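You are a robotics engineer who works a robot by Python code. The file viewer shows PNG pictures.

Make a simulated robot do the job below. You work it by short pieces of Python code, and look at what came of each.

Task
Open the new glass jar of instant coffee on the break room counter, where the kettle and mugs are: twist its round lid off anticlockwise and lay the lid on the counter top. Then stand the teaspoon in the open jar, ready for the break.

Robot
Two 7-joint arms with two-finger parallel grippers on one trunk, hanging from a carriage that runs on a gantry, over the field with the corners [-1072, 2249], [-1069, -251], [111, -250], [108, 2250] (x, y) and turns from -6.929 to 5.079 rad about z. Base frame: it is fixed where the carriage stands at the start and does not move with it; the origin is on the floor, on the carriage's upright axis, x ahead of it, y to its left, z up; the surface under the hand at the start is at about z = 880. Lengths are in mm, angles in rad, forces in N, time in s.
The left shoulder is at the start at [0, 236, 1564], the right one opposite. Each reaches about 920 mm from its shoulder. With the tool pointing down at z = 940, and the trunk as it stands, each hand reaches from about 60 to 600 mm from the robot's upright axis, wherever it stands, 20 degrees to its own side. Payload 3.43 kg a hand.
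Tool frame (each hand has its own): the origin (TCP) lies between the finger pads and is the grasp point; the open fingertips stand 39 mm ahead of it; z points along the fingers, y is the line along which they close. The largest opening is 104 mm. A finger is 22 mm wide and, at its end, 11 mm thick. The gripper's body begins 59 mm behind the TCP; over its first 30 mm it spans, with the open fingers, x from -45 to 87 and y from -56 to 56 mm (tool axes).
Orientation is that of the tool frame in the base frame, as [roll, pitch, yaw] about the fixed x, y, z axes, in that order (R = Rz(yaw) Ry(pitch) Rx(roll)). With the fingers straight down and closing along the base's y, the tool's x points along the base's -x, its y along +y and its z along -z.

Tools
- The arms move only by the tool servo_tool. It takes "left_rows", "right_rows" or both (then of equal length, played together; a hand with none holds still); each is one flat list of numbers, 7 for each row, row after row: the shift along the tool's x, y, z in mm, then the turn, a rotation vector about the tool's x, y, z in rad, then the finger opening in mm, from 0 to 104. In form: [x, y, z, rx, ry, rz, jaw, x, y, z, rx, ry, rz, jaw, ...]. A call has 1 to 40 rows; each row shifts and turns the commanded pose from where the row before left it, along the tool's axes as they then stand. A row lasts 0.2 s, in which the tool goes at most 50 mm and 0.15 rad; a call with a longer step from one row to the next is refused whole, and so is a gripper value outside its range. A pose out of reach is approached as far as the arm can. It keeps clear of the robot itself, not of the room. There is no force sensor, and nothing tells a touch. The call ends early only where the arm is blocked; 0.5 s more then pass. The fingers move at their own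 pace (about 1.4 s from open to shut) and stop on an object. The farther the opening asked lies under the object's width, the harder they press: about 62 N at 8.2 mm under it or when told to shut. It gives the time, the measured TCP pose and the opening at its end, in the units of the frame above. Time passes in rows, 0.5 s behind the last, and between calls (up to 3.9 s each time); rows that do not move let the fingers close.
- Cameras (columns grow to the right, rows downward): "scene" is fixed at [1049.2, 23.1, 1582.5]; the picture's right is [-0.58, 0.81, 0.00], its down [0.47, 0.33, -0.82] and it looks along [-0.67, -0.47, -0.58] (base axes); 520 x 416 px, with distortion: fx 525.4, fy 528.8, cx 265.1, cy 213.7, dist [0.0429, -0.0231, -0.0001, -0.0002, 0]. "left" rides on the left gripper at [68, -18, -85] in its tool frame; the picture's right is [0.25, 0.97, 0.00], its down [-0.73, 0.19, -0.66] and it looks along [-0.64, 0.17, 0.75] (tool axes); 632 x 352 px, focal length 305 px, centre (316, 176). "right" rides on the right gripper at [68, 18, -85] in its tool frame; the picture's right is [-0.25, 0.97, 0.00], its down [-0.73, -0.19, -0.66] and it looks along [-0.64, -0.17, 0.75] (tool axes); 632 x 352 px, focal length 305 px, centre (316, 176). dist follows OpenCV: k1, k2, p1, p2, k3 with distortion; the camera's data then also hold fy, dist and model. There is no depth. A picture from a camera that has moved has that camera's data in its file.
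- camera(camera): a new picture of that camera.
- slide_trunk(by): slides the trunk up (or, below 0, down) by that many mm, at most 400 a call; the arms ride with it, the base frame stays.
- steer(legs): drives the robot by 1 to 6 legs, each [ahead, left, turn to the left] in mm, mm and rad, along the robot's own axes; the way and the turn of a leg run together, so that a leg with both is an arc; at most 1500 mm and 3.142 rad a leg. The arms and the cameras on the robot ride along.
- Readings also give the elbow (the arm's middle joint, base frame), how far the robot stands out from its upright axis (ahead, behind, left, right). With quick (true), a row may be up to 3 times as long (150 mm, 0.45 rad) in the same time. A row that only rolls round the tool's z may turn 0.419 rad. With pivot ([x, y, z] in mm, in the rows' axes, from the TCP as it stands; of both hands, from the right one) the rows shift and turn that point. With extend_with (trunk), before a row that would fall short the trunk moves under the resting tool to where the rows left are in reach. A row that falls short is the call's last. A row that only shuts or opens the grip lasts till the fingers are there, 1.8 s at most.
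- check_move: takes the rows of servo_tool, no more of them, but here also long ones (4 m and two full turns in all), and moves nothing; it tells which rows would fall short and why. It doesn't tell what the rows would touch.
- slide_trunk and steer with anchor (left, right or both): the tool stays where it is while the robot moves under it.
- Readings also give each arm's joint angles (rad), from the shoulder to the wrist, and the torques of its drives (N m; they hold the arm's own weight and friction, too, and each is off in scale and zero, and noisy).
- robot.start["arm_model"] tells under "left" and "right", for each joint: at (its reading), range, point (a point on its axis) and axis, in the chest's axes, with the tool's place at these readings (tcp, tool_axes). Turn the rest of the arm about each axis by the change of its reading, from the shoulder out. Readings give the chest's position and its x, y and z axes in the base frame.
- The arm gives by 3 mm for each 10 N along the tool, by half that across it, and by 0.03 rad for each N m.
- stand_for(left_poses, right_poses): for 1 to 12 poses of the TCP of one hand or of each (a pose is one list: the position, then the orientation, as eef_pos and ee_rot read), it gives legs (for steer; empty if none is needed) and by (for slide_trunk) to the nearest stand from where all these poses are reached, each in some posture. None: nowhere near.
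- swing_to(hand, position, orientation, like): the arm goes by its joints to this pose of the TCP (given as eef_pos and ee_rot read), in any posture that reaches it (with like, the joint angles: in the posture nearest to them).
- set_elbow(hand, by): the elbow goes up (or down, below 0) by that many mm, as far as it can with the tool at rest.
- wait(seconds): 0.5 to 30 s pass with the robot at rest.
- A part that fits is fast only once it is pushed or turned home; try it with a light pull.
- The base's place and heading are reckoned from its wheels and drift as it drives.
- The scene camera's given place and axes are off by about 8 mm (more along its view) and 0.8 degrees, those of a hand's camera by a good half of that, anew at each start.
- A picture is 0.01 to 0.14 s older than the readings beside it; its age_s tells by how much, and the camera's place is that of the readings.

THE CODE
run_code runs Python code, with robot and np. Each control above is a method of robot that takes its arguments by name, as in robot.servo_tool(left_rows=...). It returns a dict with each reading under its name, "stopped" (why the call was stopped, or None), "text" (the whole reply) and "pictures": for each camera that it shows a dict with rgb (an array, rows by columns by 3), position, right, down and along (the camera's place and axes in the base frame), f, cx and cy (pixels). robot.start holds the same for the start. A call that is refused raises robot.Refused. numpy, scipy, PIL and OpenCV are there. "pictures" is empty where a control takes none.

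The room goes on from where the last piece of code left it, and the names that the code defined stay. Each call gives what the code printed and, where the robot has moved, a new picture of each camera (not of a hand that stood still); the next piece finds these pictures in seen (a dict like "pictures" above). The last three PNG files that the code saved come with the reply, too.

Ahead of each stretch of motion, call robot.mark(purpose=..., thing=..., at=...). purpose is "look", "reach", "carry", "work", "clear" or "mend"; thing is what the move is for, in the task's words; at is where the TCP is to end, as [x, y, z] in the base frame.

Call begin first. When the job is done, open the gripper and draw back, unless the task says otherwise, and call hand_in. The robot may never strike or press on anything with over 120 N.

Request:
begin()

```text
The code runs in /workdir/runs/start0.
clock: 0.0
left_eef_pos: [467.7, -92.6, 1259.4]
left_ee_rot: [-3.141, 0.0, 3.139]
left_gripper_width: 104.0
left_joint angles: [-0.613, 0.557, 0.169, 1.332, 1.854, 2.852, 2.468]
left_joint torques: [-1.1, 15.83, 20.98, 13.79, -0.09, 0.01, -0.16]
left_elbow: [181.4, 111.5, 1331.8]
right_eef_pos: [328.5, -344.8, 1299.2]
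right_ee_rot: [3.141, 0.0, 3.14]
right_gripper_width: 103.9
right_joint angles: [0.319, -0.974, 1.646, 1.389, 1.847, 2.861, 1.527]
right_joint torques: [0.9, 4.79, 14.47, 9.35, 0.11, -0.09, -0.11]
right_elbow: [-3.0, -233.2, 1371.0]
trunk travel left (down, up): [-577.0, 63.0]
robot x, y, heading: [0.2, 0.4, -0.002]
stands out: [530.0, 213.0, 335.0, 411.0]
chest position: [0.3, 1.1, 1564.4]
chest axes: [[1.0, 0.0, 0.0], [0.0, 1.0, 0.0], [0.0, 0.0, 1.0]]
at 0 s; pictures: scene, right, left
```

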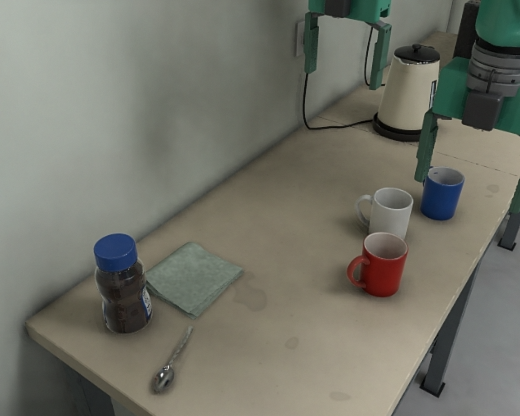

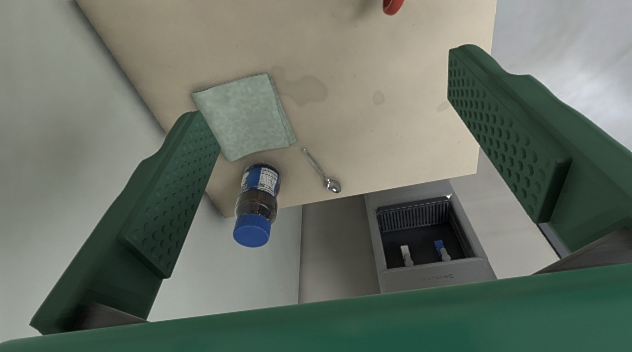

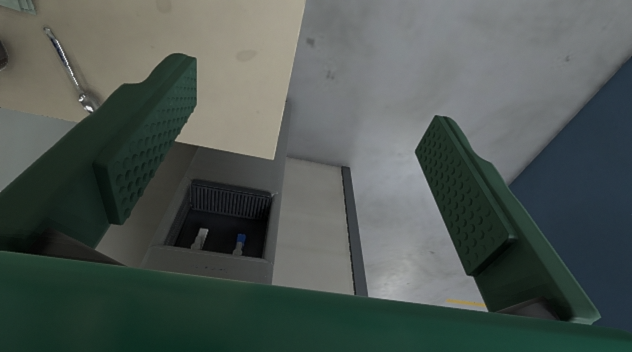

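```python
import numpy as np, cv2, pprint
from PIL import Image
s=robot.start
for k,v in s.items():
    if k not in('pictures','text'): print(k, v)
for k,p in s['pictures'].items():
    print(k,{a:b for a,b in p.items() if a!='rgb'})
def up(p,name,box=None,sc=3):
    im=Image.fromarray(np.asarray(p['rgb']).astype(np.uint8))
    if box: im=im.crop(box)
    im=im.resize((int(im.width*sc),int(im.height*sc)),Image.BICUBIC); im.save(name)
P=s['pictures']
up(P['scene'],'a.png',(40,200,280,416),5)
up(P['right'],'b.png',(180,60,380,260),5)
up(P['left'],'c.png',(0,0,200,160),5)
```

```text
stopped None
clock 0.0
left_eef_pos [467.7, -92.6, 1259.4]
left_ee_rot [-3.141, 0.0, 3.139]
left_gripper_width 104.0
left_joint angles [-0.613, 0.557, 0.169, 1.332, 1.854, 2.852, 2.468]
left_joint torques [-1.1, 15.83, 20.98, 13.79, -0.09, 0.01, -0.16]
left_elbow [181.4, 111.5, 1331.8]
right_eef_pos [328.5, -344.8, 1299.2]
right_ee_rot [3.141, 0.0, 3.14]
right_gripper_width 103.9
right_joint angles [0.319, -0.974, 1.646, 1.389, 1.847, 2.861, 1.527]
right_joint torques [0.9, 4.79, 14.47, 9.35, 0.11, -0.09, -0.11]
right_elbow [-3.0, -233.2, 1371.0]
trunk travel left (down, up) [-577.0, 63.0]
robot x, y, heading [0.2, 0.4, -0.002]
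stands out [530.0, 213.0, 335.0, 411.0]
chest position [0.3, 1.1, 1564.4]
chest axes [[1.0, 0.0, 0.0], [0.0, 1.0, 0.0], [0.0, 0.0, 1.0]]
arm_model {'left': {'at': [-0.61331, 0.55659, 0.17, 1.33169, 1.85441, 2.85204, 2.46772], 'range': [[-1.8675, 1.8675], [-1.15192, 2.16421], [-0.45379, 1.65806], [0.03491, 2.56563], [-2.86234, 2.86234], [-2.86234, 2.86234], [-3.00197, 3.00197]], 'point': [[0.0, 235.9, 102.8], [0.0, 235.9, 0.0], [69.9, 186.7, -137.3], [180.6, 108.8, -233.2], [282.1, 37.4, -209.9], [467.1, -92.9, -90.0], [467.1, -92.9, -160.0]], 'axis': [[0.0, 0.0, 1.0], [-0.5756, -0.8177, 0.0], [-0.5756, -0.8177, 0.0], [-0.5756, -0.8177, 0.0], [-0.7225, 0.5086, -0.4684], [-0.5403, 0.6766, 0.5002], [0.0, -0.0001, 1.0]], 'slides': [False, False, False, False, False, False, False], 'tcp': [467.1, -92.9, -304.5], 'tool_axes': [[-1.0, 0.0, 0.0], [0.0, 1.0, 0.0001], [0.0, 0.0001, -1.0]]}, 'right': {'at': [0.31957, -0.97407, 1.64585, 1.38858, 1.84691, 2.8599, 1.52734], 'range': [[-1.8675, 1.8675], [-1.15192, 2.16421], [-0.45379, 1.65806], [0.03491, 2.56563], [-2.86234, 2.86234], [-2.86234, 2.86234], [-3.00197, 3.00197]], 'point': [[0.0, -235.9, 102.8], [0.0, -235.9, 0.0], [-127.0, -193.9, -90.8], [-3.6, -234.7, -194.1], [114.2, -273.7, -170.5], [328.7, -344.7, -50.1], [328.7, -344.7, -120.1]], 'axis': [[0.0, 0.0, -1.0], [-0.3142, -0.9494, 0.0], [-0.3142, -0.9494, 0.0], [-0.3142, -0.9494, 0.0], [0.8379, -0.2773, 0.4702], [0.8652, -0.0376, -0.5001], [0.0001, 0.0, -1.0]], 'slides': [False, False, False, False, False, False, False], 'tcp': [328.8, -344.7, -264.6], 'tool_axes': [[-1.0, 0.0, -0.0001], [0.0, 1.0, 0.0], [0.0001, 0.0, -1.0]]}}
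scene {'position': array([1049.2,   23.1, 1582.5]), 'right': array([-0.5798,  0.8147,  0.    ]), 'down': array([ 0.4698,  0.3344, -0.817 ]), 'along': array([-0.6656, -0.4737, -0.5767]), 'f': 525.4, 'cx': 265.1, 'cy': 213.7, 'fy': 528.8, 'dist': array([ 0.0429, -0.0231, -0.0001, -0.0002,  0.    ]), 'model': 'radial', 'age_s': 0.098}
right {'position': array([ 259. , -327.1, 1383.6]), 'right': array([ 0.2531,  0.9674, -0.    ]), 'down': array([ 0.7298, -0.191 ,  0.6564]), 'along': array([ 0.6351, -0.1662, -0.7544]), 'f': 304.7, 'cx': 316.0, 'cy': 176.0, 'age_s': 0.019}
left {'position': array([ 399.5, -111. , 1344.1]), 'right': array([-2.525e-01,  9.676e-01,  2.000e-04]), 'down': array([0.7304, 0.1904, 0.656 ]), 'along': array([ 0.6347,  0.1657, -0.7548]), 'f': 304.7, 'cx': 316.0, 'cy': 176.0, 'age_s': 0.029}
at 0 s; pictures: a.png, b.png, c.png
```

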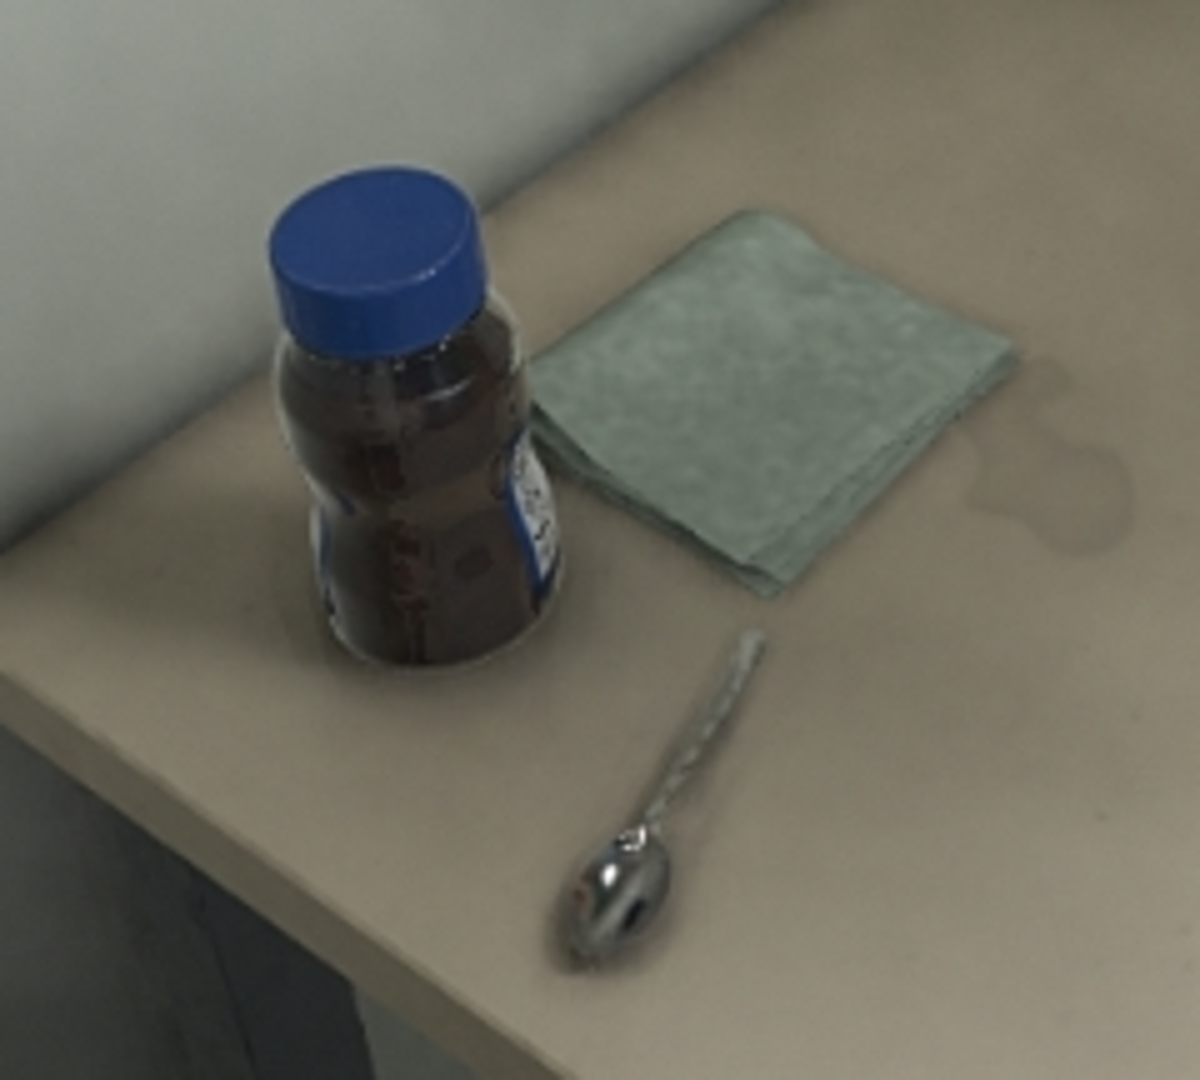

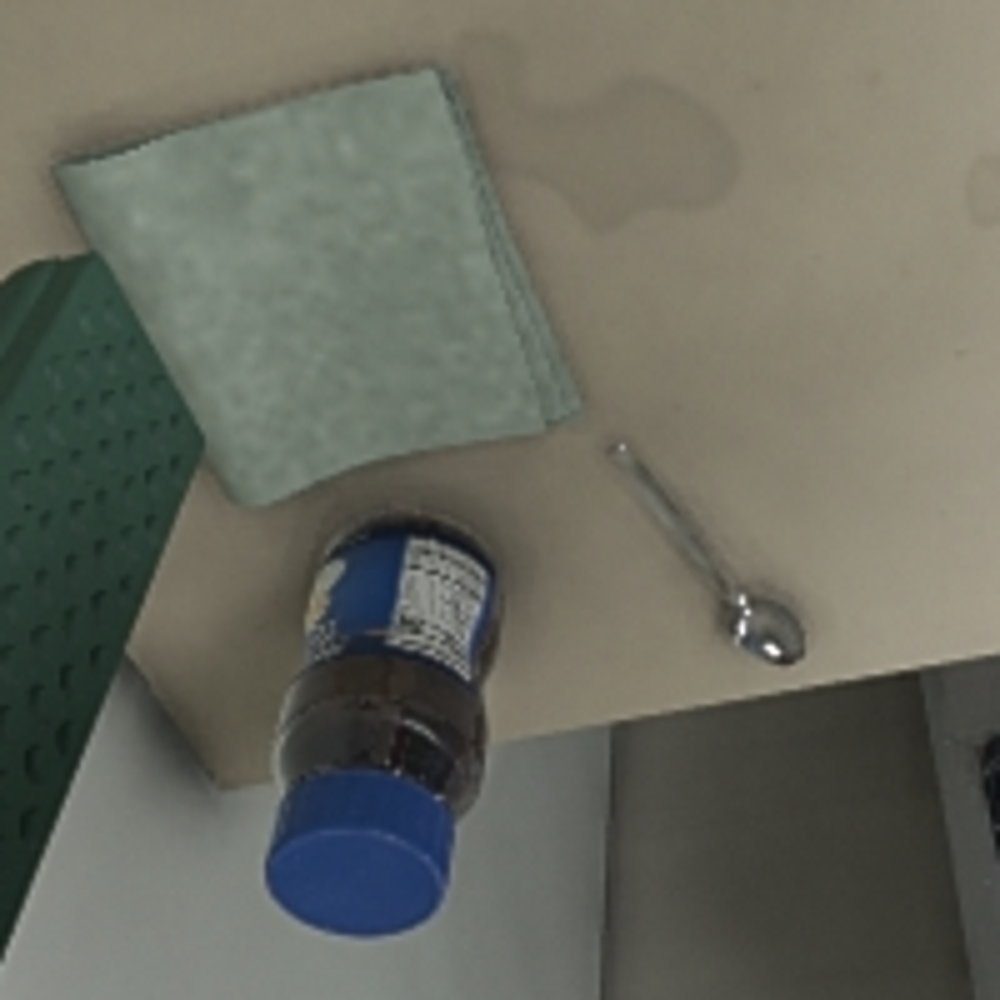

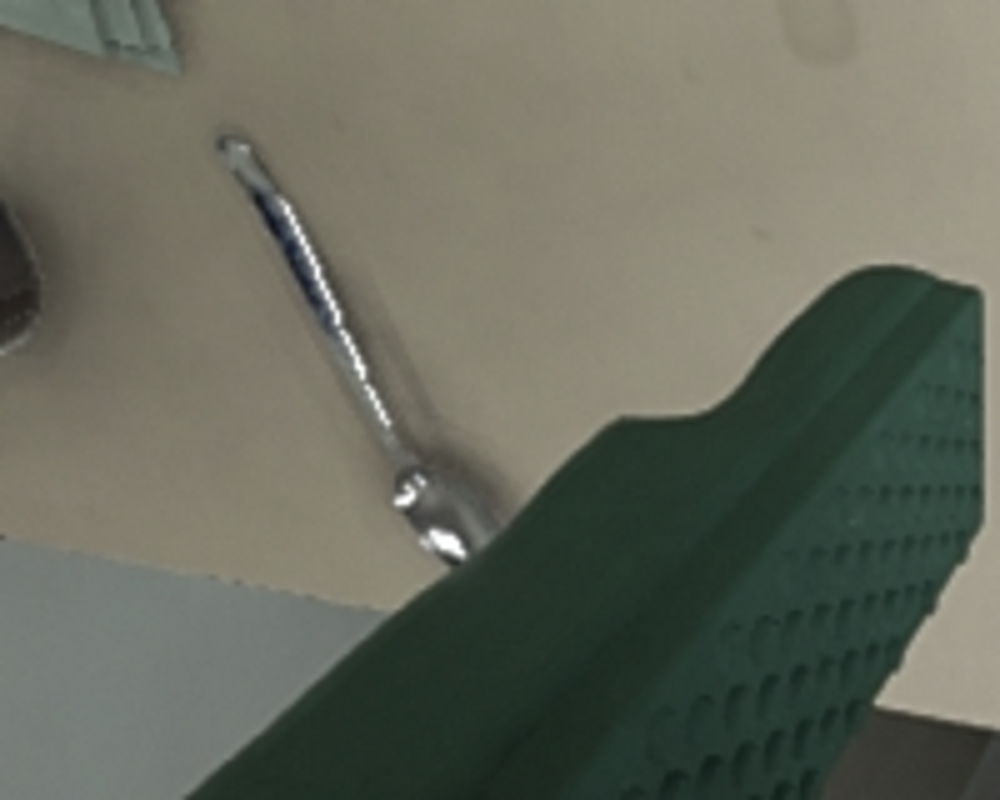

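```python
from scipy.spatial.transform import Rotation as Rot
from scipy.optimize import least_squares
def ray(p,u,v):
    fx=p['f']; fy=p.get('fy',fx)
    if 'dist' in p:
        K=np.array([[fx,0,p['cx']],[0,fy,p['cy']],[0,0,1]])
        x,y=cv2.undistortPoints(np.array([[[u,v]]],float),K,np.array(p['dist'],float))[0,0]
    else: x=(u-p['cx'])/fx; y=(v-p['cy'])/fy
    d=x*np.array(p['right'])+y*np.array(p['down'])+np.array(p['along'])
    return np.array(p['position'],float),d/np.linalg.norm(d)
def proj(p,X):
    X=np.atleast_2d(X)-np.array(p['position'])
    z=X@np.array(p['along']); x=X@np.array(p['right'])/z; y=X@np.array(p['down'])/z
    if 'dist' in p:
        k1,k2,p1,p2,k3=p['dist']; r2=x*x+y*y; f=1+k1*r2+k2*r2**2+k3*r2**3
        x,y=x*f+2*p1*x*y+p2*(r2+2*x*x),y*f+p1*(r2+2*y*y)+2*p2*x*y
    return np.stack([p['cx']+p['f']*x,p['cy']+p.get('fy',p['f'])*y],1)
def onz(p,u,v,z):
    o,d=ray(p,u,v); return o+d*(z-o[2])/d[2]
def tri(*obs):
    A=np.zeros((3,3));b=np.zeros(3);R=[]
    for p,u,v in obs:
        o,d=ray(p,u,v); M=np.eye(3)-np.outer(d,d); A+=M;b+=M@o;R.append((M,o))
    X=np.linalg.solve(A,b); return X.round(1),[round(float(np.linalg.norm(M@(X-o))),1) for M,o in R]
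S,Rr,L=P['scene'],P['right'],P['left']
sa=lambda x,y:(S,40+x/5-.5,200+y/5-.5)
rb=lambda x,y:(Rr,180+x/5-.5,60+y/5-.5)
lc=lambda x,y:(L,x/5-.5,y/5-.5)
print('lid top',tri(sa(374,231),rb(357,883)))
print('handle end',tri(sa(755,632),rb(615,443),lc(228,140)), tri(rb(615,443),lc(228,140)))
print('bowl tip',tri(sa(585,965),rb(795,660)))
print('neck',tri(sa(640,828),rb(735,595),lc(408,470)))
print('cloth corner',tri(sa(772,598),rb(582,410),lc(182,73)),tri(rb(582,410),lc(182,73)))
print('cloth c2',tri(sa(1018,350),rb(445,68)))
print('cloth c3',tri(sa(755,210),rb(55,165)))
print('stain',tri((S,292,343),(Rr,378.5,98),(L,164,4)),tri((S,340,396),(L,246.5,55.5)))
print('corner',tri((S,26,322),rb(220,790)))
print('corner2',tri((Rr,477,174),(L,274,159)))
for z in (880,):
  for nm,o in dict(c=(S,26,322),e=(S,150,412),r1=(S,390,414),r2=(S,519,185),w1=(S,300,126),w2=(S,140,238),red=(S,381,285),white=(S,387,232),blue=(S,438,211),kettle=(S,400,128),c2=(Rr,477,174),c3=(L,274,159),c4=(L,305,0),c5=(Rr,496,0),c6=rb(220,790),w=(Rr,75,0)).items():
    print(nm,onz(*o,z).round(0))
```

```text
lid top (array([ 650.5, -552.2, 1050.6]), [5.5, 5.5])
handle end (array([ 605.4, -446.5,  890.5]), [7.3, 7.9, 7.2]) (array([ 612.4, -449. ,  876.7]), [5.9, 5.9])
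bowl tip (array([ 733.3, -401.9,  891.3]), [3.8, 3.8])
neck (array([ 692.9, -416.5,  897.5]), [6.8, 9.3, 9.1])
cloth corner (array([ 589.1, -454.5,  888.5]), [6.7, 8.6, 8.5]) (array([ 597.6, -459. ,  871.7]), [6.8, 6.8])
cloth c2 (array([ 436.2, -459.3,  896. ]), [6.2, 6.2])
cloth c3 (array([ 433.6, -600.2,  898.1]), [6.3, 6.3])
stain (array([ 533.5, -284.6,  890.6]), [4.5, 6.4, 6.8]) (array([ 578.5, -170.4,  895.1]), [1.8, 1.8])
corner (array([ 758.6, -699.1,  882.4]), [4.8, 4.8])
corner2 (array([766.1, -98. , 881.3]), [0.9, 0.9])
c [ 757. -708.  880.]
e [ 758. -397.  880.]
r1 [ 552. -101.  880.]
r2 [-228. -110.  880.]
w1 [-195. -733.  880.]
w2 [ 470. -723.  880.]
red [ 302. -232.  880.]
white [ 139. -295.  880.]
blue [  -4. -233.  880.]
kettle [-356. -481.  880.]
c2 [766. -97. 880.]
c3 [768. -98. 880.]
c4 [ 490. -102.  880.]
c5 [420. -98. 880.]
c6 [ 757. -695.  880.]
w [ 265. -692.  880.]
at 0 s; pictures: none, as the robot has not moved
```

```python
def pose(r,h):
    return np.array(r[h+'_eef_pos'],float),Rot.from_euler('xyz',r[h+'_ee_rot']).as_matrix()
for h in('left','right'):
    p,R=pose(s,h); c=P[h]
    print(h,R.T@(c['position']-p),[ (R.T@c[k]).round(4) for k in('right','down','along')])
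    for sy in(-1,1):
        for x in(-11,11):
            print(sy,x,proj(c,p+R@np.array([x,sy*52,39])).round(1))
up(Rr,'a.png',None,2.5); up(L,'b.png',None,2.5); up(S,'c.png',None,2.8)
print('disp',tri((Rr,376,209),(L,192,180)),tri((Rr,453,195),(L,275,194)),tri((Rr,440,243),(L,241,238)))
```

```text
left [ 68.15206601 -18.62695143 -84.68897554] [array([ 2.550e-01,  9.669e-01, -8.000e-04]), array([-0.7299,  0.1919, -0.6561]), array([-0.6343,  0.1678,  0.7547])]
-1 -11 [[199.9 110.2]]
-1 11 [[200.7  63.4]]
1 -11 [[410.1 156.7]]
1 11 [[431.5 120.2]]
right [ 69.52810181  17.63930504 -84.38956082] [array([-2.516e-01,  9.678e-01,  6.000e-04]), array([-0.7301, -0.1894, -0.6565]), array([-0.6354, -0.1656,  0.7543])]
-1 -11 [[223.9 158.4]]
-1 11 [[203.  122.1]]
1 -11 [[433.8 112.8]]
1 11 [[433.5  66.5]]
disp (array([1106.5, -324.2,  631.6]), [4.6, 4.6]) (array([1078.2,  -64.8,  654.4]), [5.1, 5.1]) (array([1168.9, -140.9,  772.1]), [5.3, 5.3])
at 0 s; pictures: a.png, b.png, c.png
```

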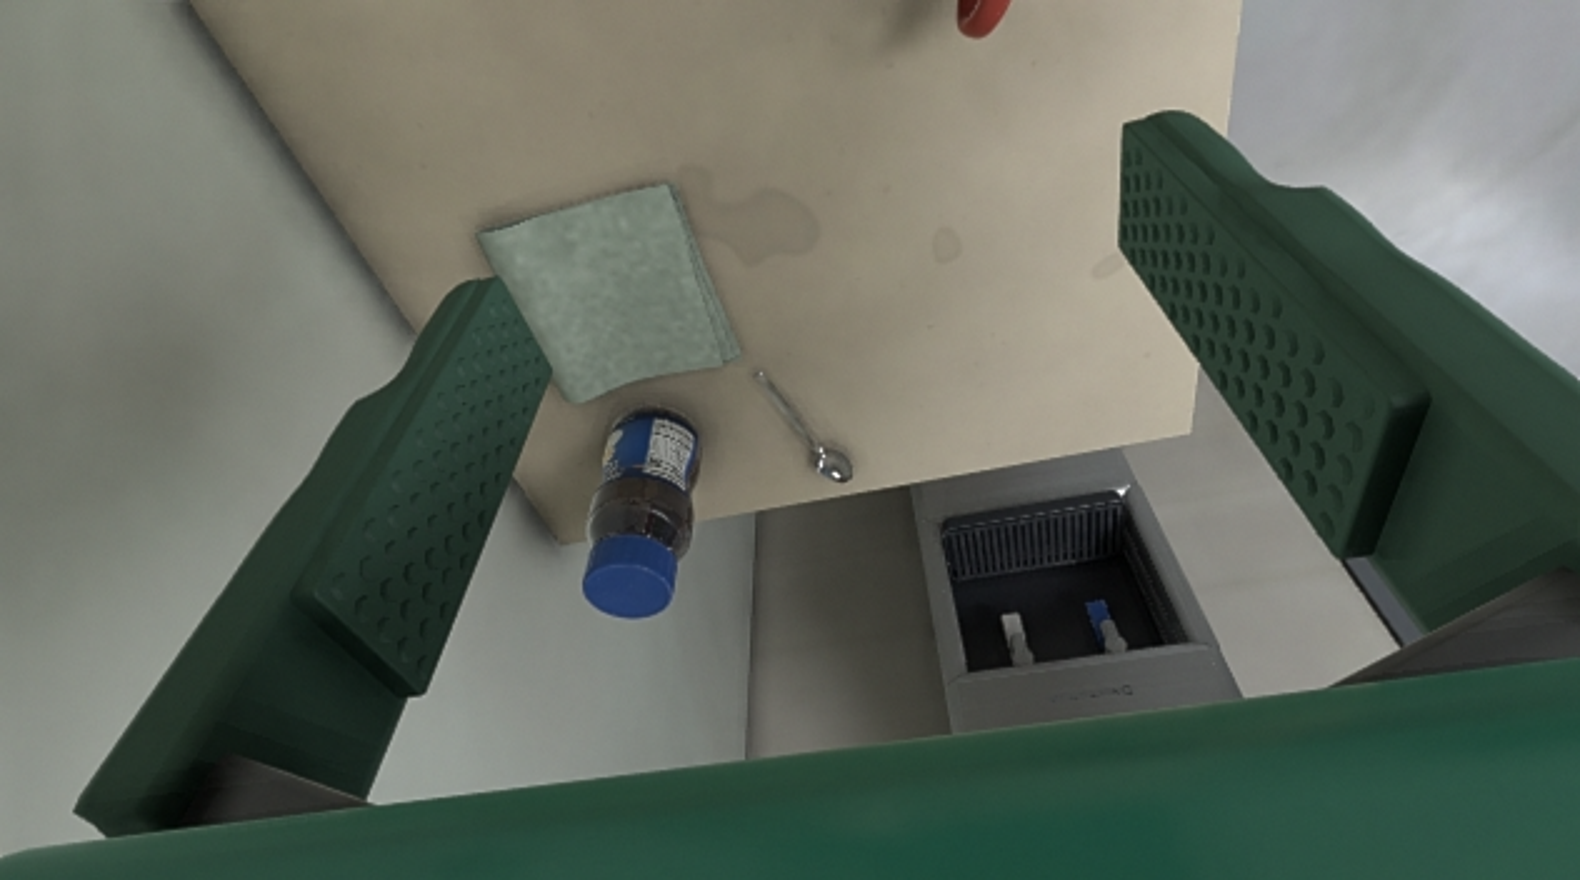

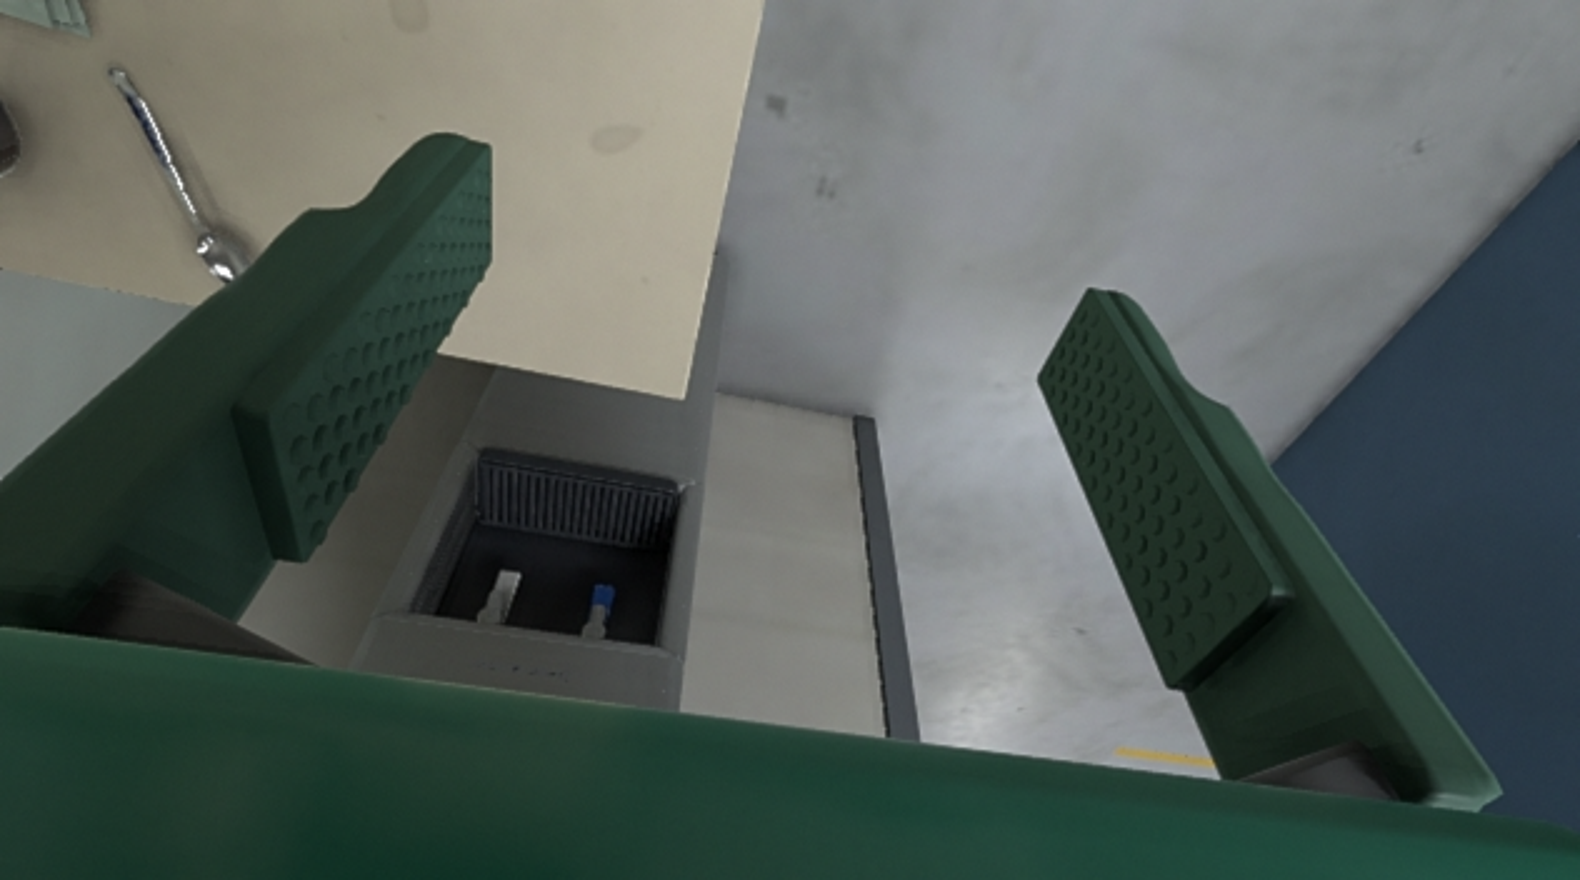

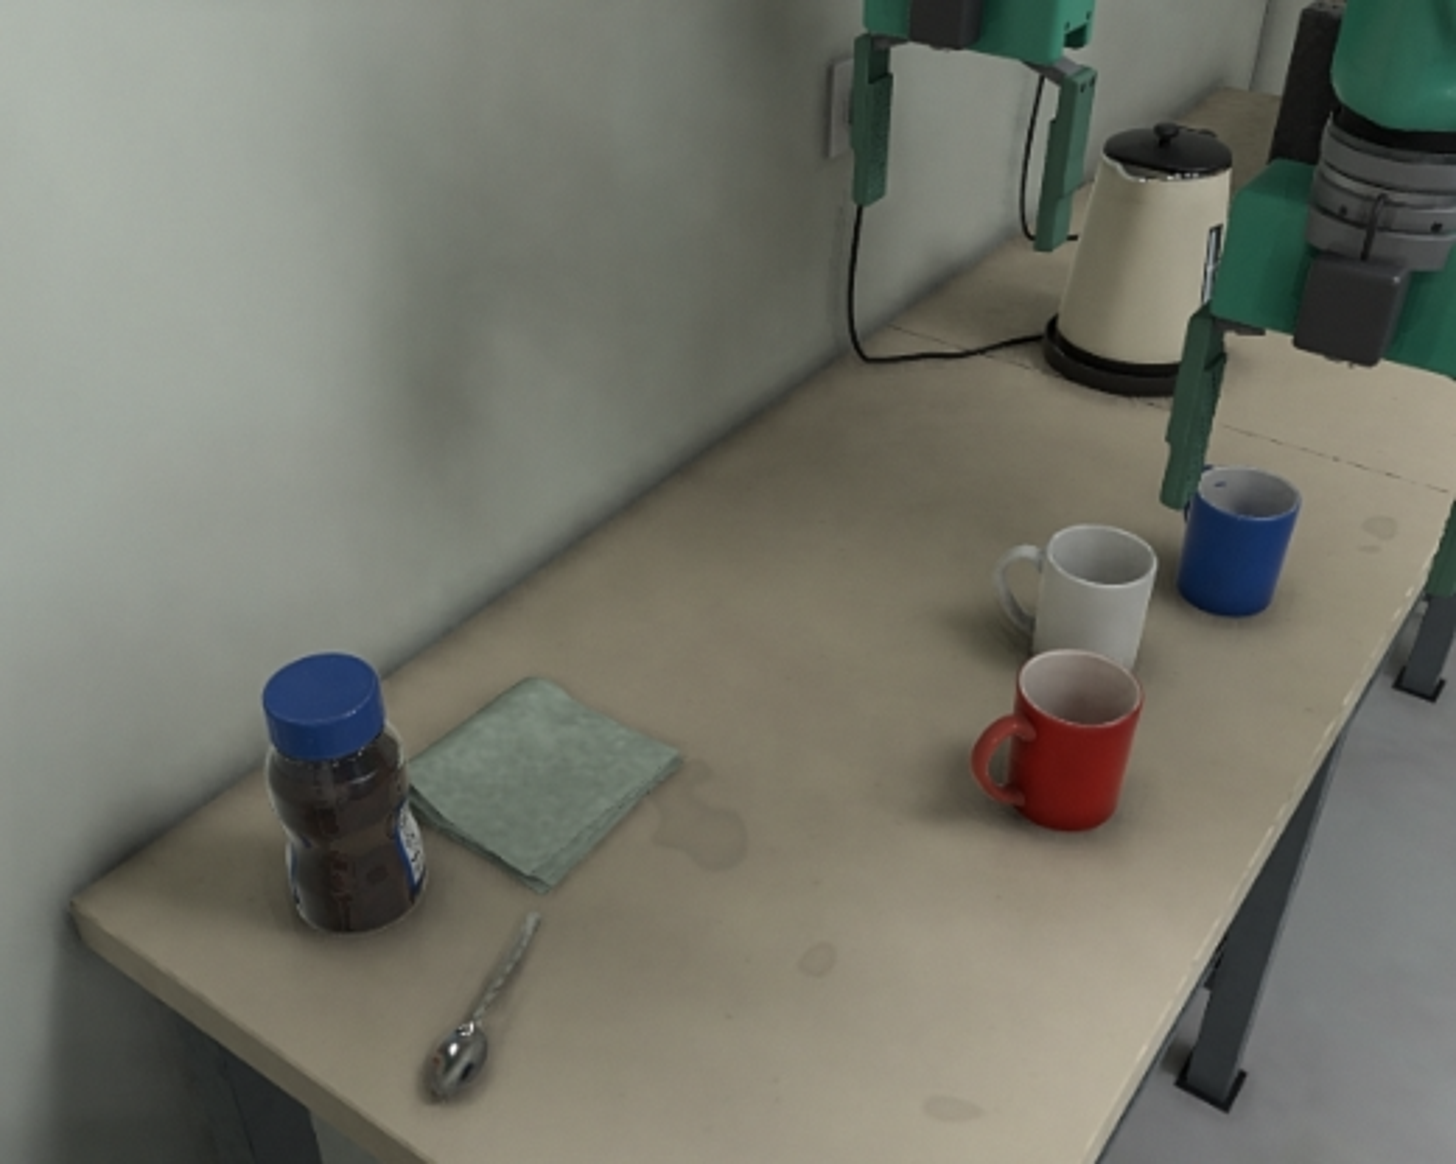

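```python
from PIL import ImageDraw
def tiles(items,name,half=16,sc=10,cols=4,gain=1.0):
    n=len(items); rows=(n+cols-1)//cols; W=2*half*sc
    out=Image.new('RGB',(cols*W,rows*W))
    for i,(p,u,v) in enumerate(items):
        u=int(round(u));v=int(round(v))
        a=np.asarray(p['rgb']).astype(float)
        a=(255*np.clip(a*gain/255,0,1)**0.7).astype(np.uint8)
        im=Image.fromarray(a).crop((u-half,v-half,u+half,v+half)).resize((W,W),Image.BICUBIC)
        d=ImageDraw.Draw(im)
        for k in range(u-half,u+half):
            if k%5==0: x=(k-(u-half)+.5)*sc; d.line([x,0,x,8],fill='yellow'); d.text((x-8,9),str(k),fill='yellow')
        for k in range(v-half,v+half):
            if k%5==0: y=(k-(v-half)+.5)*sc; d.line([0,y,8,y],fill='yellow'); d.text((10,y-5),str(k),fill='yellow')
        for a_ in range(u-half,u+half):
            for b_ in range(v-half,v+half):
                if a_%5==0 and b_%5==0: d.point([((a_-(u-half)+.5)*sc,(b_-(v-half)+.5)*sc)],fill='red'); d.point([((a_-(u-half)+.5)*sc+1,(b_-(v-half)+.5)*sc)],fill='red')
        out.paste(im,((i%cols)*W,(i//cols)*W))
    out.save(name)
tiles([(L,196,58),(L,196,104),(L,106,166),(L,122,224),(L,436,116),(L,415,152),(L,510,240),(L,468,275)],'a.png',gain=1.5)
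tiles([(Rr,449,50),(Rr,447,98),(Rr,558,162),(Rr,535,222),(Rr,198,111),(Rr,221,149),(Rr,124,240),(Rr,169,277)],'b.png',gain=1.5)
```

```text
at 0 s; pictures: a.png, b.png
```

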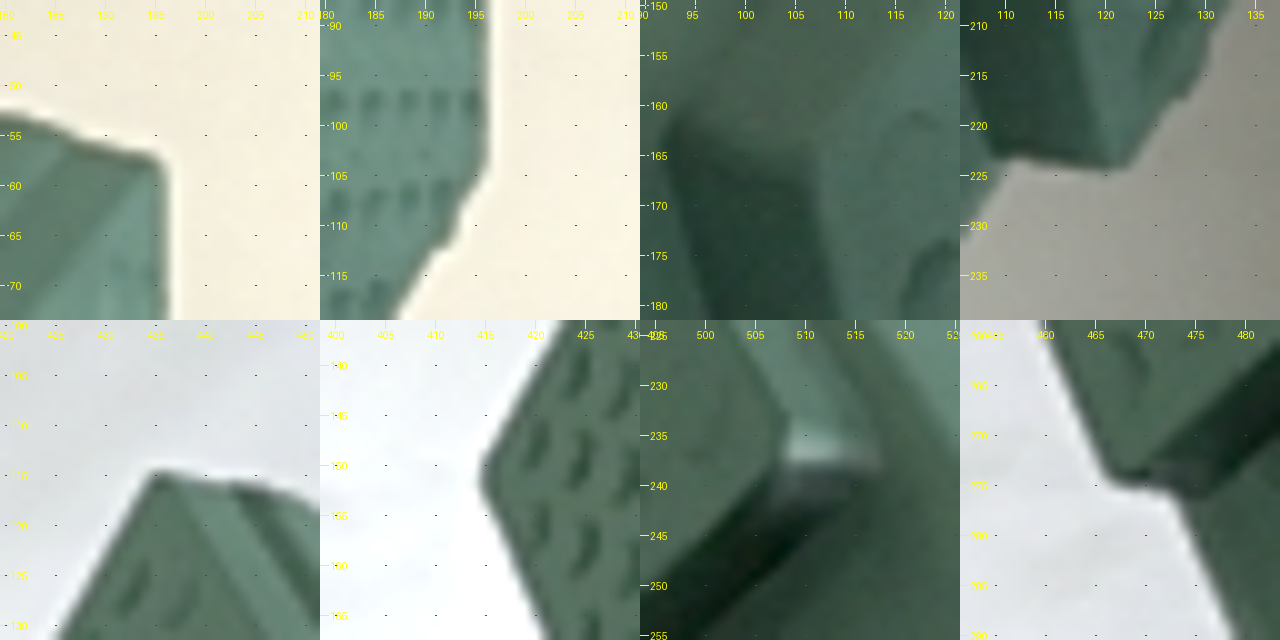

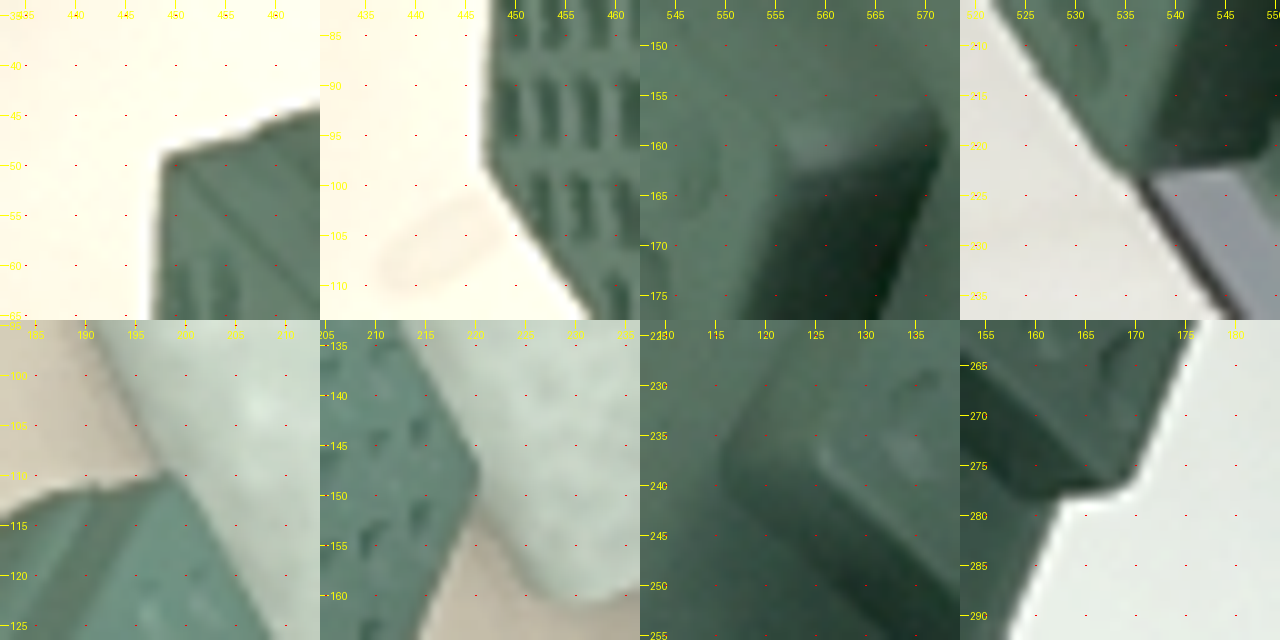

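```python
pad={'left':[(-1,1,0,196,57.5),(-1,-1,0,196,104.5),(-1,1,1,107.5,166),(-1,-1,1,122,224.3),(1,1,0,434.7,114.7),(1,-1,0,414.3,151.5),(1,1,1,508,237),(1,-1,1,467,275)],
'right':[(1,1,0,448.8,49.2),(1,-1,0,446.8,98),(1,1,1,556.5,161.5),(1,-1,1,535,223.3),(-1,1,0,199,109.7),(-1,-1,0,220.7,148.5),(-1,1,1,125.3,237),(-1,-1,1,169.5,277.3)]}
def corr(p,d):
    # d: 3 shift (camera axes, mm), 3 rotvec (camera axes)
    A=np.stack([p['right'],p['down'],p['along']],1).astype(float)
    U,_,Vt=np.linalg.svd(A);A=U@Vt
    q=dict(p); q['position']=np.array(p['position'])+A@d[:3]
    B=A@Rot.from_rotvec(d[3:6]).as_matrix(); q['right'],q['down'],q['along']=B.T
    return q
def nomcam(h):
    sg=1 if h=='right' else -1
    a=np.array([-.6351,-sg*.1660,.7545]); r=np.array([-sg*.2528,.9675,0]); a/=np.linalg.norm(a); r-=a*(r@a); r/=np.linalg.norm(r)
    return dict(position=np.array([68,18.*sg,-85]),right=r,down=np.cross(a,r),along=a,f=304.7,cx=315.5,cy=175.5)
def res(x):
    g=x[12:]; r=[]
    for i,h in enumerate(('left','right')):
        c=corr(nomcam(h),x[6*i:6*i+6])
        for sy,sx,b,u,v in pad[h]:
            X=[sx*(g[0] if b==0 else g[4]),sy*g[1],g[2] if b==0 else g[3]]
            r+=list((proj(c,X)[0]-[u,v])/0.7)
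        r+=list(x[6*i:6*i+3]/3)+list(x[6*i+3:6*i+6]/0.005)
    r+=[(g[0]-10.5)/1,(g[1]-52.3)/.7,(g[2]-38.5)/1]
    return np.array(r)
o=least_squares(res,np.r_[np.zeros(12),10.5,52,39,-10,10.5],x_scale=np.r_[[1,1,1,.003,.003,.003]*2,1,1,1,1,1])
print(o.x.round(4)); print(o.fun.round(1))
tiles([(S,292,343),(Rr,378.5,98),(L,164,4),(S,340,396),(L,246.5,55.5),(Rr,443,107),(S,27,323),(Rr,224,217),(Rr,477,173),(L,274,159),(S,194,319),(Rr,296,142),(L,36,14),(S,243,270),(Rr,269,73),(S,191,327)],'a.png',half=14,sc=11,gain=.8)
tiles([(S,310,70),(S,375,85),(S,420,178),(Rr,303,148),(L,45,28),(Rr,192,93),(S,191,242),(S,157,391)],'b.png',half=14,sc=11,gain=.9)
```

```text
[-8.19700e-01  2.58770e+00  1.36790e+00  4.30000e-03 -1.00000e-04
  6.40000e-03 -3.21870e+00  3.00770e+00  6.19200e+00 -1.90000e-03
  3.60000e-03 -3.90000e-03  1.06821e+01  5.31324e+01  3.82744e+01
 -3.11179e+01  1.05734e+01]
[ 0.2 -0.5  0.1 -0.6  0.3  0.3 -0.2  0.3  0.7  0.3 -0.2 -0.2 -0.1 -0.5
 -0.6  0.7 -0.3  0.9  0.5  0.9 -0.   1.3  0.3 -0.4  0.9  0.4 -0.8 -0.5
  0.1 -0.   0.2  0.4 -0.  -0.7  0.6  0.5 -0.8  0.4 -1.1  1.   2.1 -0.4
  0.7 -0.8  0.2  1.2 -0.2]
at 0 s; pictures: a.png, b.png
```

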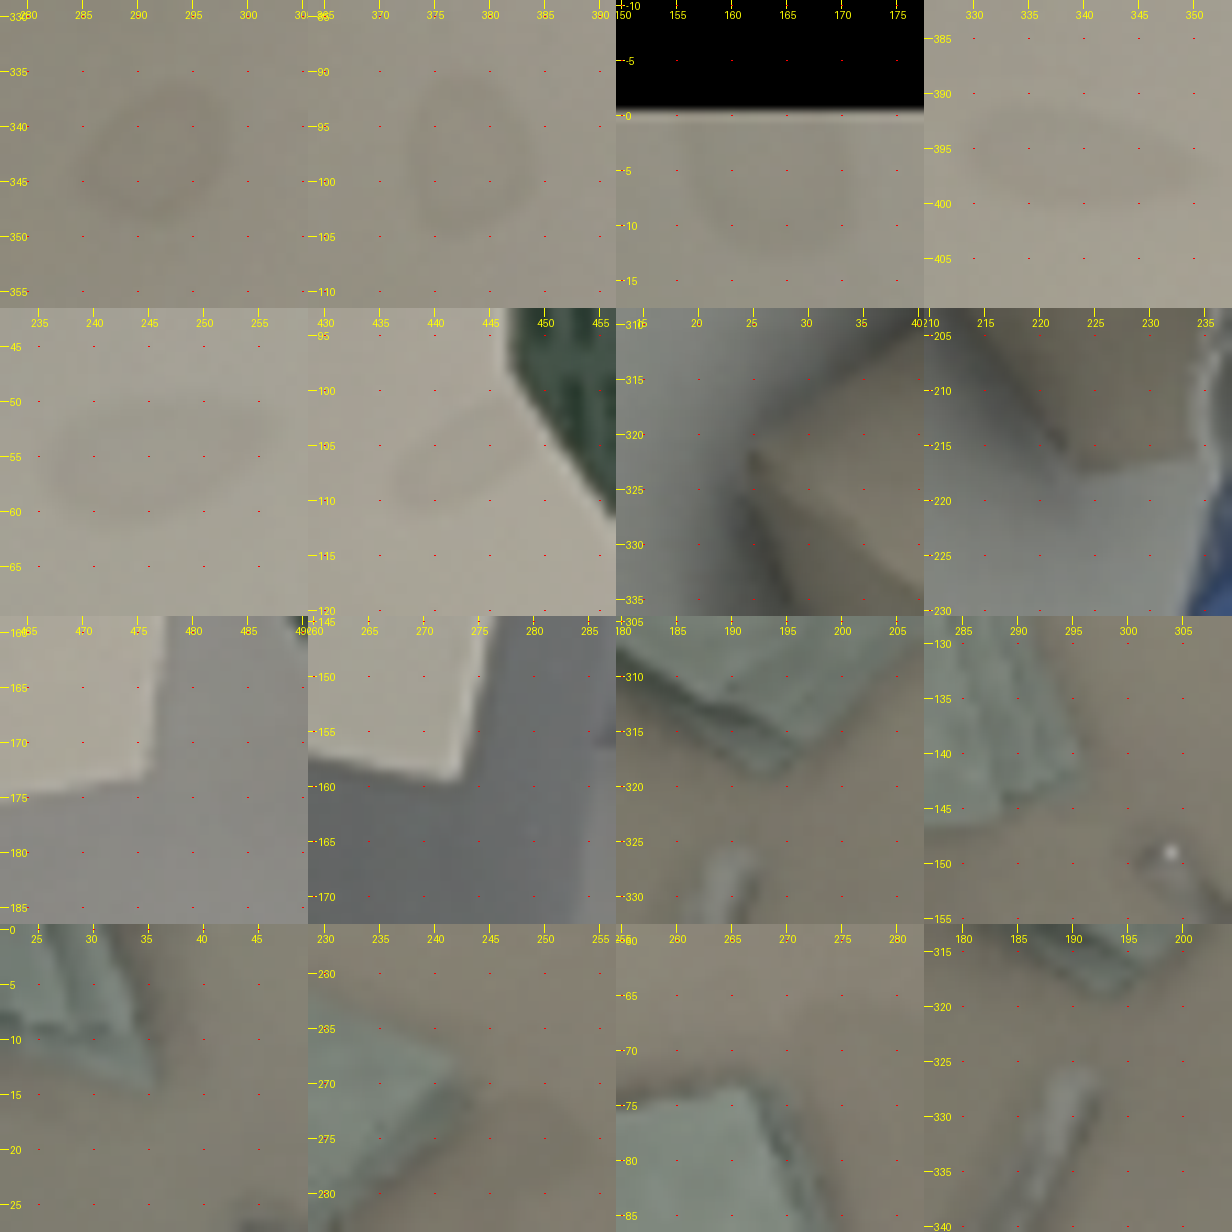

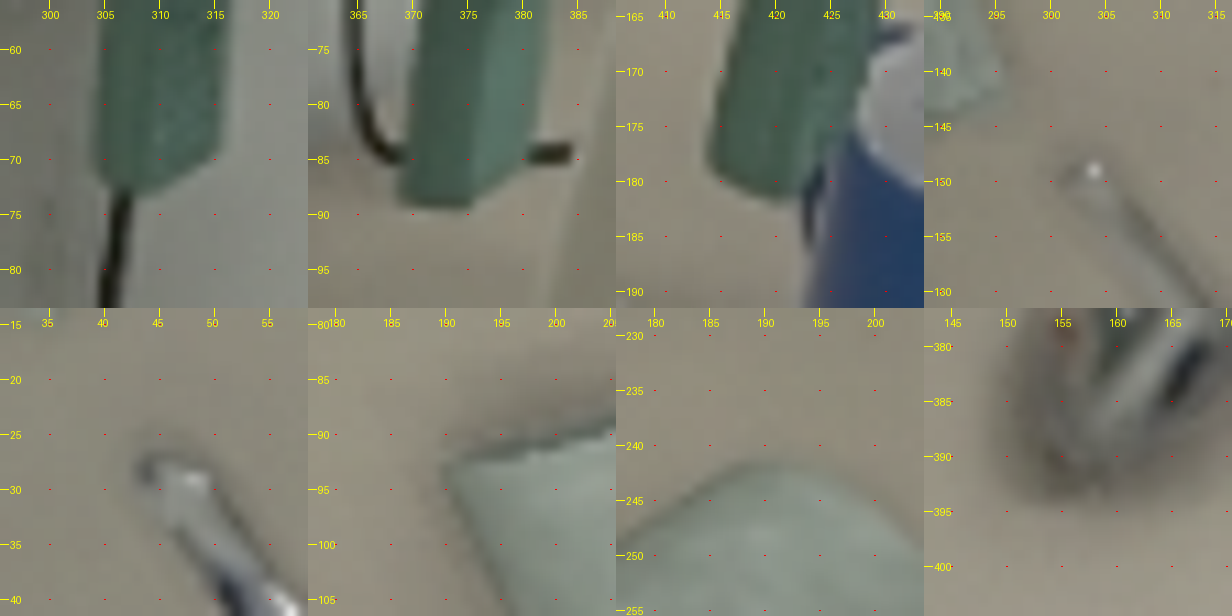

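```python
views={}
def addview(name,cam,pic,r=None,stand=0):
    v=dict(cam=cam,pic=pic,stand=stand)
    if cam!='scene': v['pose']=pose(r,cam)
    views[name]=v
addview('S0','scene',S); addview('R0','right',Rr,s); addview('L0','left',L,s)
S_nom={k:v for k,v in S.items() if k!='rgb'}
def mkcam(v,x):
    if v['cam']=='scene': c=corr(S_nom,x[12:18])
    else:
        i=0 if v['cam']=='left' else 1
        c=corr(nomcam(v['cam']),x[6*i:6*i+6]); p,R=v['pose']
        c['position']=p+R@c['position']
        for k in('right','down','along'): c[k]=R@c[k]
    # world = frame of the arms at the working stand; stand 0 views get a drift
    if v['cam']!='scene' and v['stand']==0 and MOVED:
        Q=Rot.from_rotvec([0,0,x[25]]).as_matrix()
        c['position']=Q@c['position']+[x[23],x[24],0]
        for k in('right','down','along'): c[k]=Q@c[k]
    c['rgb']=v['pic']['rgb']; return c
MOVED=False
# name: (on counter?, [(view,u,v,sigma)])
pts={'st1':(1,[('S0',291.7,342.7,.7),('R0',378.3,97.7,.7),('L0',163.3,3,1.5)]),
'st2':(1,[('S0',339.7,395.8,.8),('L0',246,55.2,.8),('R0',443.2,105.8,1)]),
'c1':(1,[('S0',24.5,321,1),('R0',223,217.7,1)]),
'c2':(1,[('R0',475.7,173.3,.6),('L0',273.3,159.7,.6)]),
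'cl1':(0,[('S0',193.6,319,.8),('R0',296.3,142.5,.8),('L0',36,14.7,.8)]),
'cl2':(0,[('S0',242,267.8,.8),('R0',266,73.3,.8)]),
'cl3':(0,[('S0',190.5,241.5,1.5),('R0',190.3,93,1.2)]),
'hend':(0,[('S0',191,326,1),('R0',302.5,148.3,1),('L0',45.3,27.3,1)]),
'lid':(0,[('S0',114.3,245.7,.7),('R0',251,236,.7)]),
}
toolpts=[('S0','R0',[-10.5,53,38.3],368.7,89,1),('S0','R0',[-10.5,-53,38.3],309,73.3,1),('S0','R0',[10.5,-53,38.3],315.8,69.3,1),('S0','L0',[-10.5,-53,38.3],422.3,182,1)]
def bundle(verbose=True):
    names=list(pts); x0=np.r_[o.x[:12],np.zeros(6),o.x[12:],0,0,0,880.]
    cams={k:mkcam(v,x0) for k,v in views.items()}
    X0=[tri(*[(cams[a],u,v) for a,u,v,_ in pts[n][1]])[0] if len(pts[n][1])>1 else onz(cams[pts[n][1][0][0]],*pts[n][1][0][1:3],880) for n in names]
    def f(x,show=False):
        r=list(res(np.r_[x[:12],x[18:23]]))+list(x[12:15]/(6+3*MOVED))+list(x[15:18]/.009)+[x[23]/6,x[24]/6,x[25]/.01,(x[26]-880)/5]
        cams={k:mkcam(v,x) for k,v in views.items()}
        for i,n in enumerate(names):
            X=x[27+3*i:30+3*i]; e=[]
            for a,u,v,sg in pts[n][1]:
                d=proj(cams[a],X)[0]-[u,v]; r+=list(d/sg); e.append((a,d.round(1).tolist()))
            if pts[n][0]: r.append((X[2]-x[26])/.3)
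            if show: print(n,X.round(1),e)
        for a,b,T,u,v,sg in toolpts:
            p,R=views[b]['pose']; X=p+R@np.array(T)
            if views[b]['stand']==0 and MOVED: X=Rot.from_rotvec([0,0,x[25]]).apply(X)+[x[23],x[24],0]
            d=proj(cams[a],X)[0]-[u,v]; r+=list(d/sg)
            if show: print('tool',b,d.round(1))
        return np.array(r)
    x=np.r_[x0,np.ravel(X0)]
    sc=np.ones(len(x)); sc[[3,4,5,9,10,11,15,16,17,25]]=.003
    q=least_squares(f,x,x_scale=sc,loss='soft_l1',f_scale=2)
    if verbose: f(q.x,True); print(np.round(q.x[:27],4).tolist())
    return q.x,{k:mkcam(v,q.x) for k,v in views.items()}
np.set_printoptions(suppress=True,linewidth=160)
XB,C=bundle()
```

```text
st1 [ 540.2 -285.7  881. ] [('S0', [0.3, 0.2]), ('R0', [-0.3, 0.3]), ('L0', [0.2, -0.7])]
st2 [ 584.1 -171.3  881. ] [('S0', [-0.3, 0.2]), ('L0', [-0.3, 0.0]), ('R0', [0.7, -0.7])]
c1 [ 768.9 -696.1  880.9] [('S0', [-0.1, -0.3]), ('R0', [0.3, 0.0])]
c2 [ 770.8 -100.5  880.9] [('R0', [0.2, -0.2]), ('L0', [-0.2, 0.2])]
cl1 [ 597.4 -455.4  882.7] [('S0', [0.0, 0.1]), ('R0', [-0.1, 0.9]), ('L0', [0.2, -0.5])]
cl2 [ 445.6 -462.6  887.5] [('S0', [0.4, 0.2]), ('R0', [-0.3, 0.2])]
cl3 [ 444.7 -600.2  889.7] [('S0', [-0.5, -0.4]), ('R0', [0.3, -0.2])]
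hend [ 612.3 -447.6  883.5] [('S0', [0.2, 0.0]), ('R0', [-0.5, 0.5]), ('L0', [0.2, -0.1])]
lid [ 660.1 -550.  1046.1] [('S0', [-0.0, -0.0]), ('R0', [0.0, -0.0])]
tool R0 [ 0.1 -0.3]
tool R0 [0.2 0.1]
tool R0 [0.1 0.2]
tool L0 [-1.3 -0.4]
[-0.6025, 2.8442, 0.9575, 0.0056, -0.0018, 0.0074, -3.4194, 2.9641, 5.8052, -0.0036, 0.0052, -0.0043, -6.4093, 1.5044, 3.4551, -0.014, 0.0049, -0.0005, 10.709, 53.2701, 38.2249, -31.3373, 10.609, 0.0, 0.0, 0.0, 880.9549]
at 0 s; pictures: none, as the robot has not moved
```

```python
def circ(c,r,z,n=90):
    t=np.linspace(0,2*np.pi,n); return np.stack([c[0]+r*np.cos(t),c[1]+r*np.sin(t),np.full(n,z)],1)
def over(cam,curves,box,sc,name=None,gam=.7,gain=1.):
    a=(255*np.clip(np.asarray(cam['rgb'])*gain/255.,0,1)**gam).astype(np.uint8)
    im=Image.fromarray(a).crop(box); im=im.resize((int(im.width*sc),int(im.height*sc)),Image.BICUBIC); d=ImageDraw.Draw(im)
    cols=['red','yellow','lime','cyan','magenta','orange','white']
    for i,cv in enumerate(curves):
        uv=(proj(cam,cv)+.5-box[:2])*sc
        for u,v in uv: d.ellipse([u-1,v-1,u+1,v+1],fill=cols[i%7])
    if name: im.save(name)
    return im
J=np.array([660,-550.])
cv=[circ(J,31,1046),circ(J,31,1020),circ(J,39,995),circ(J,35,955),circ(J,39,900),circ(J,35,881)]
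over(C['S0'],cv,(80,225,170,345),9,'a.png'); over(C['R0'],cv,(215,150,305,260),9,'b.png')
over(C['S0'],[],(80,225,170,345),9,'c.png',gam=.55)
```

```text
at 0 s; pictures: a.png, b.png, c.png
```

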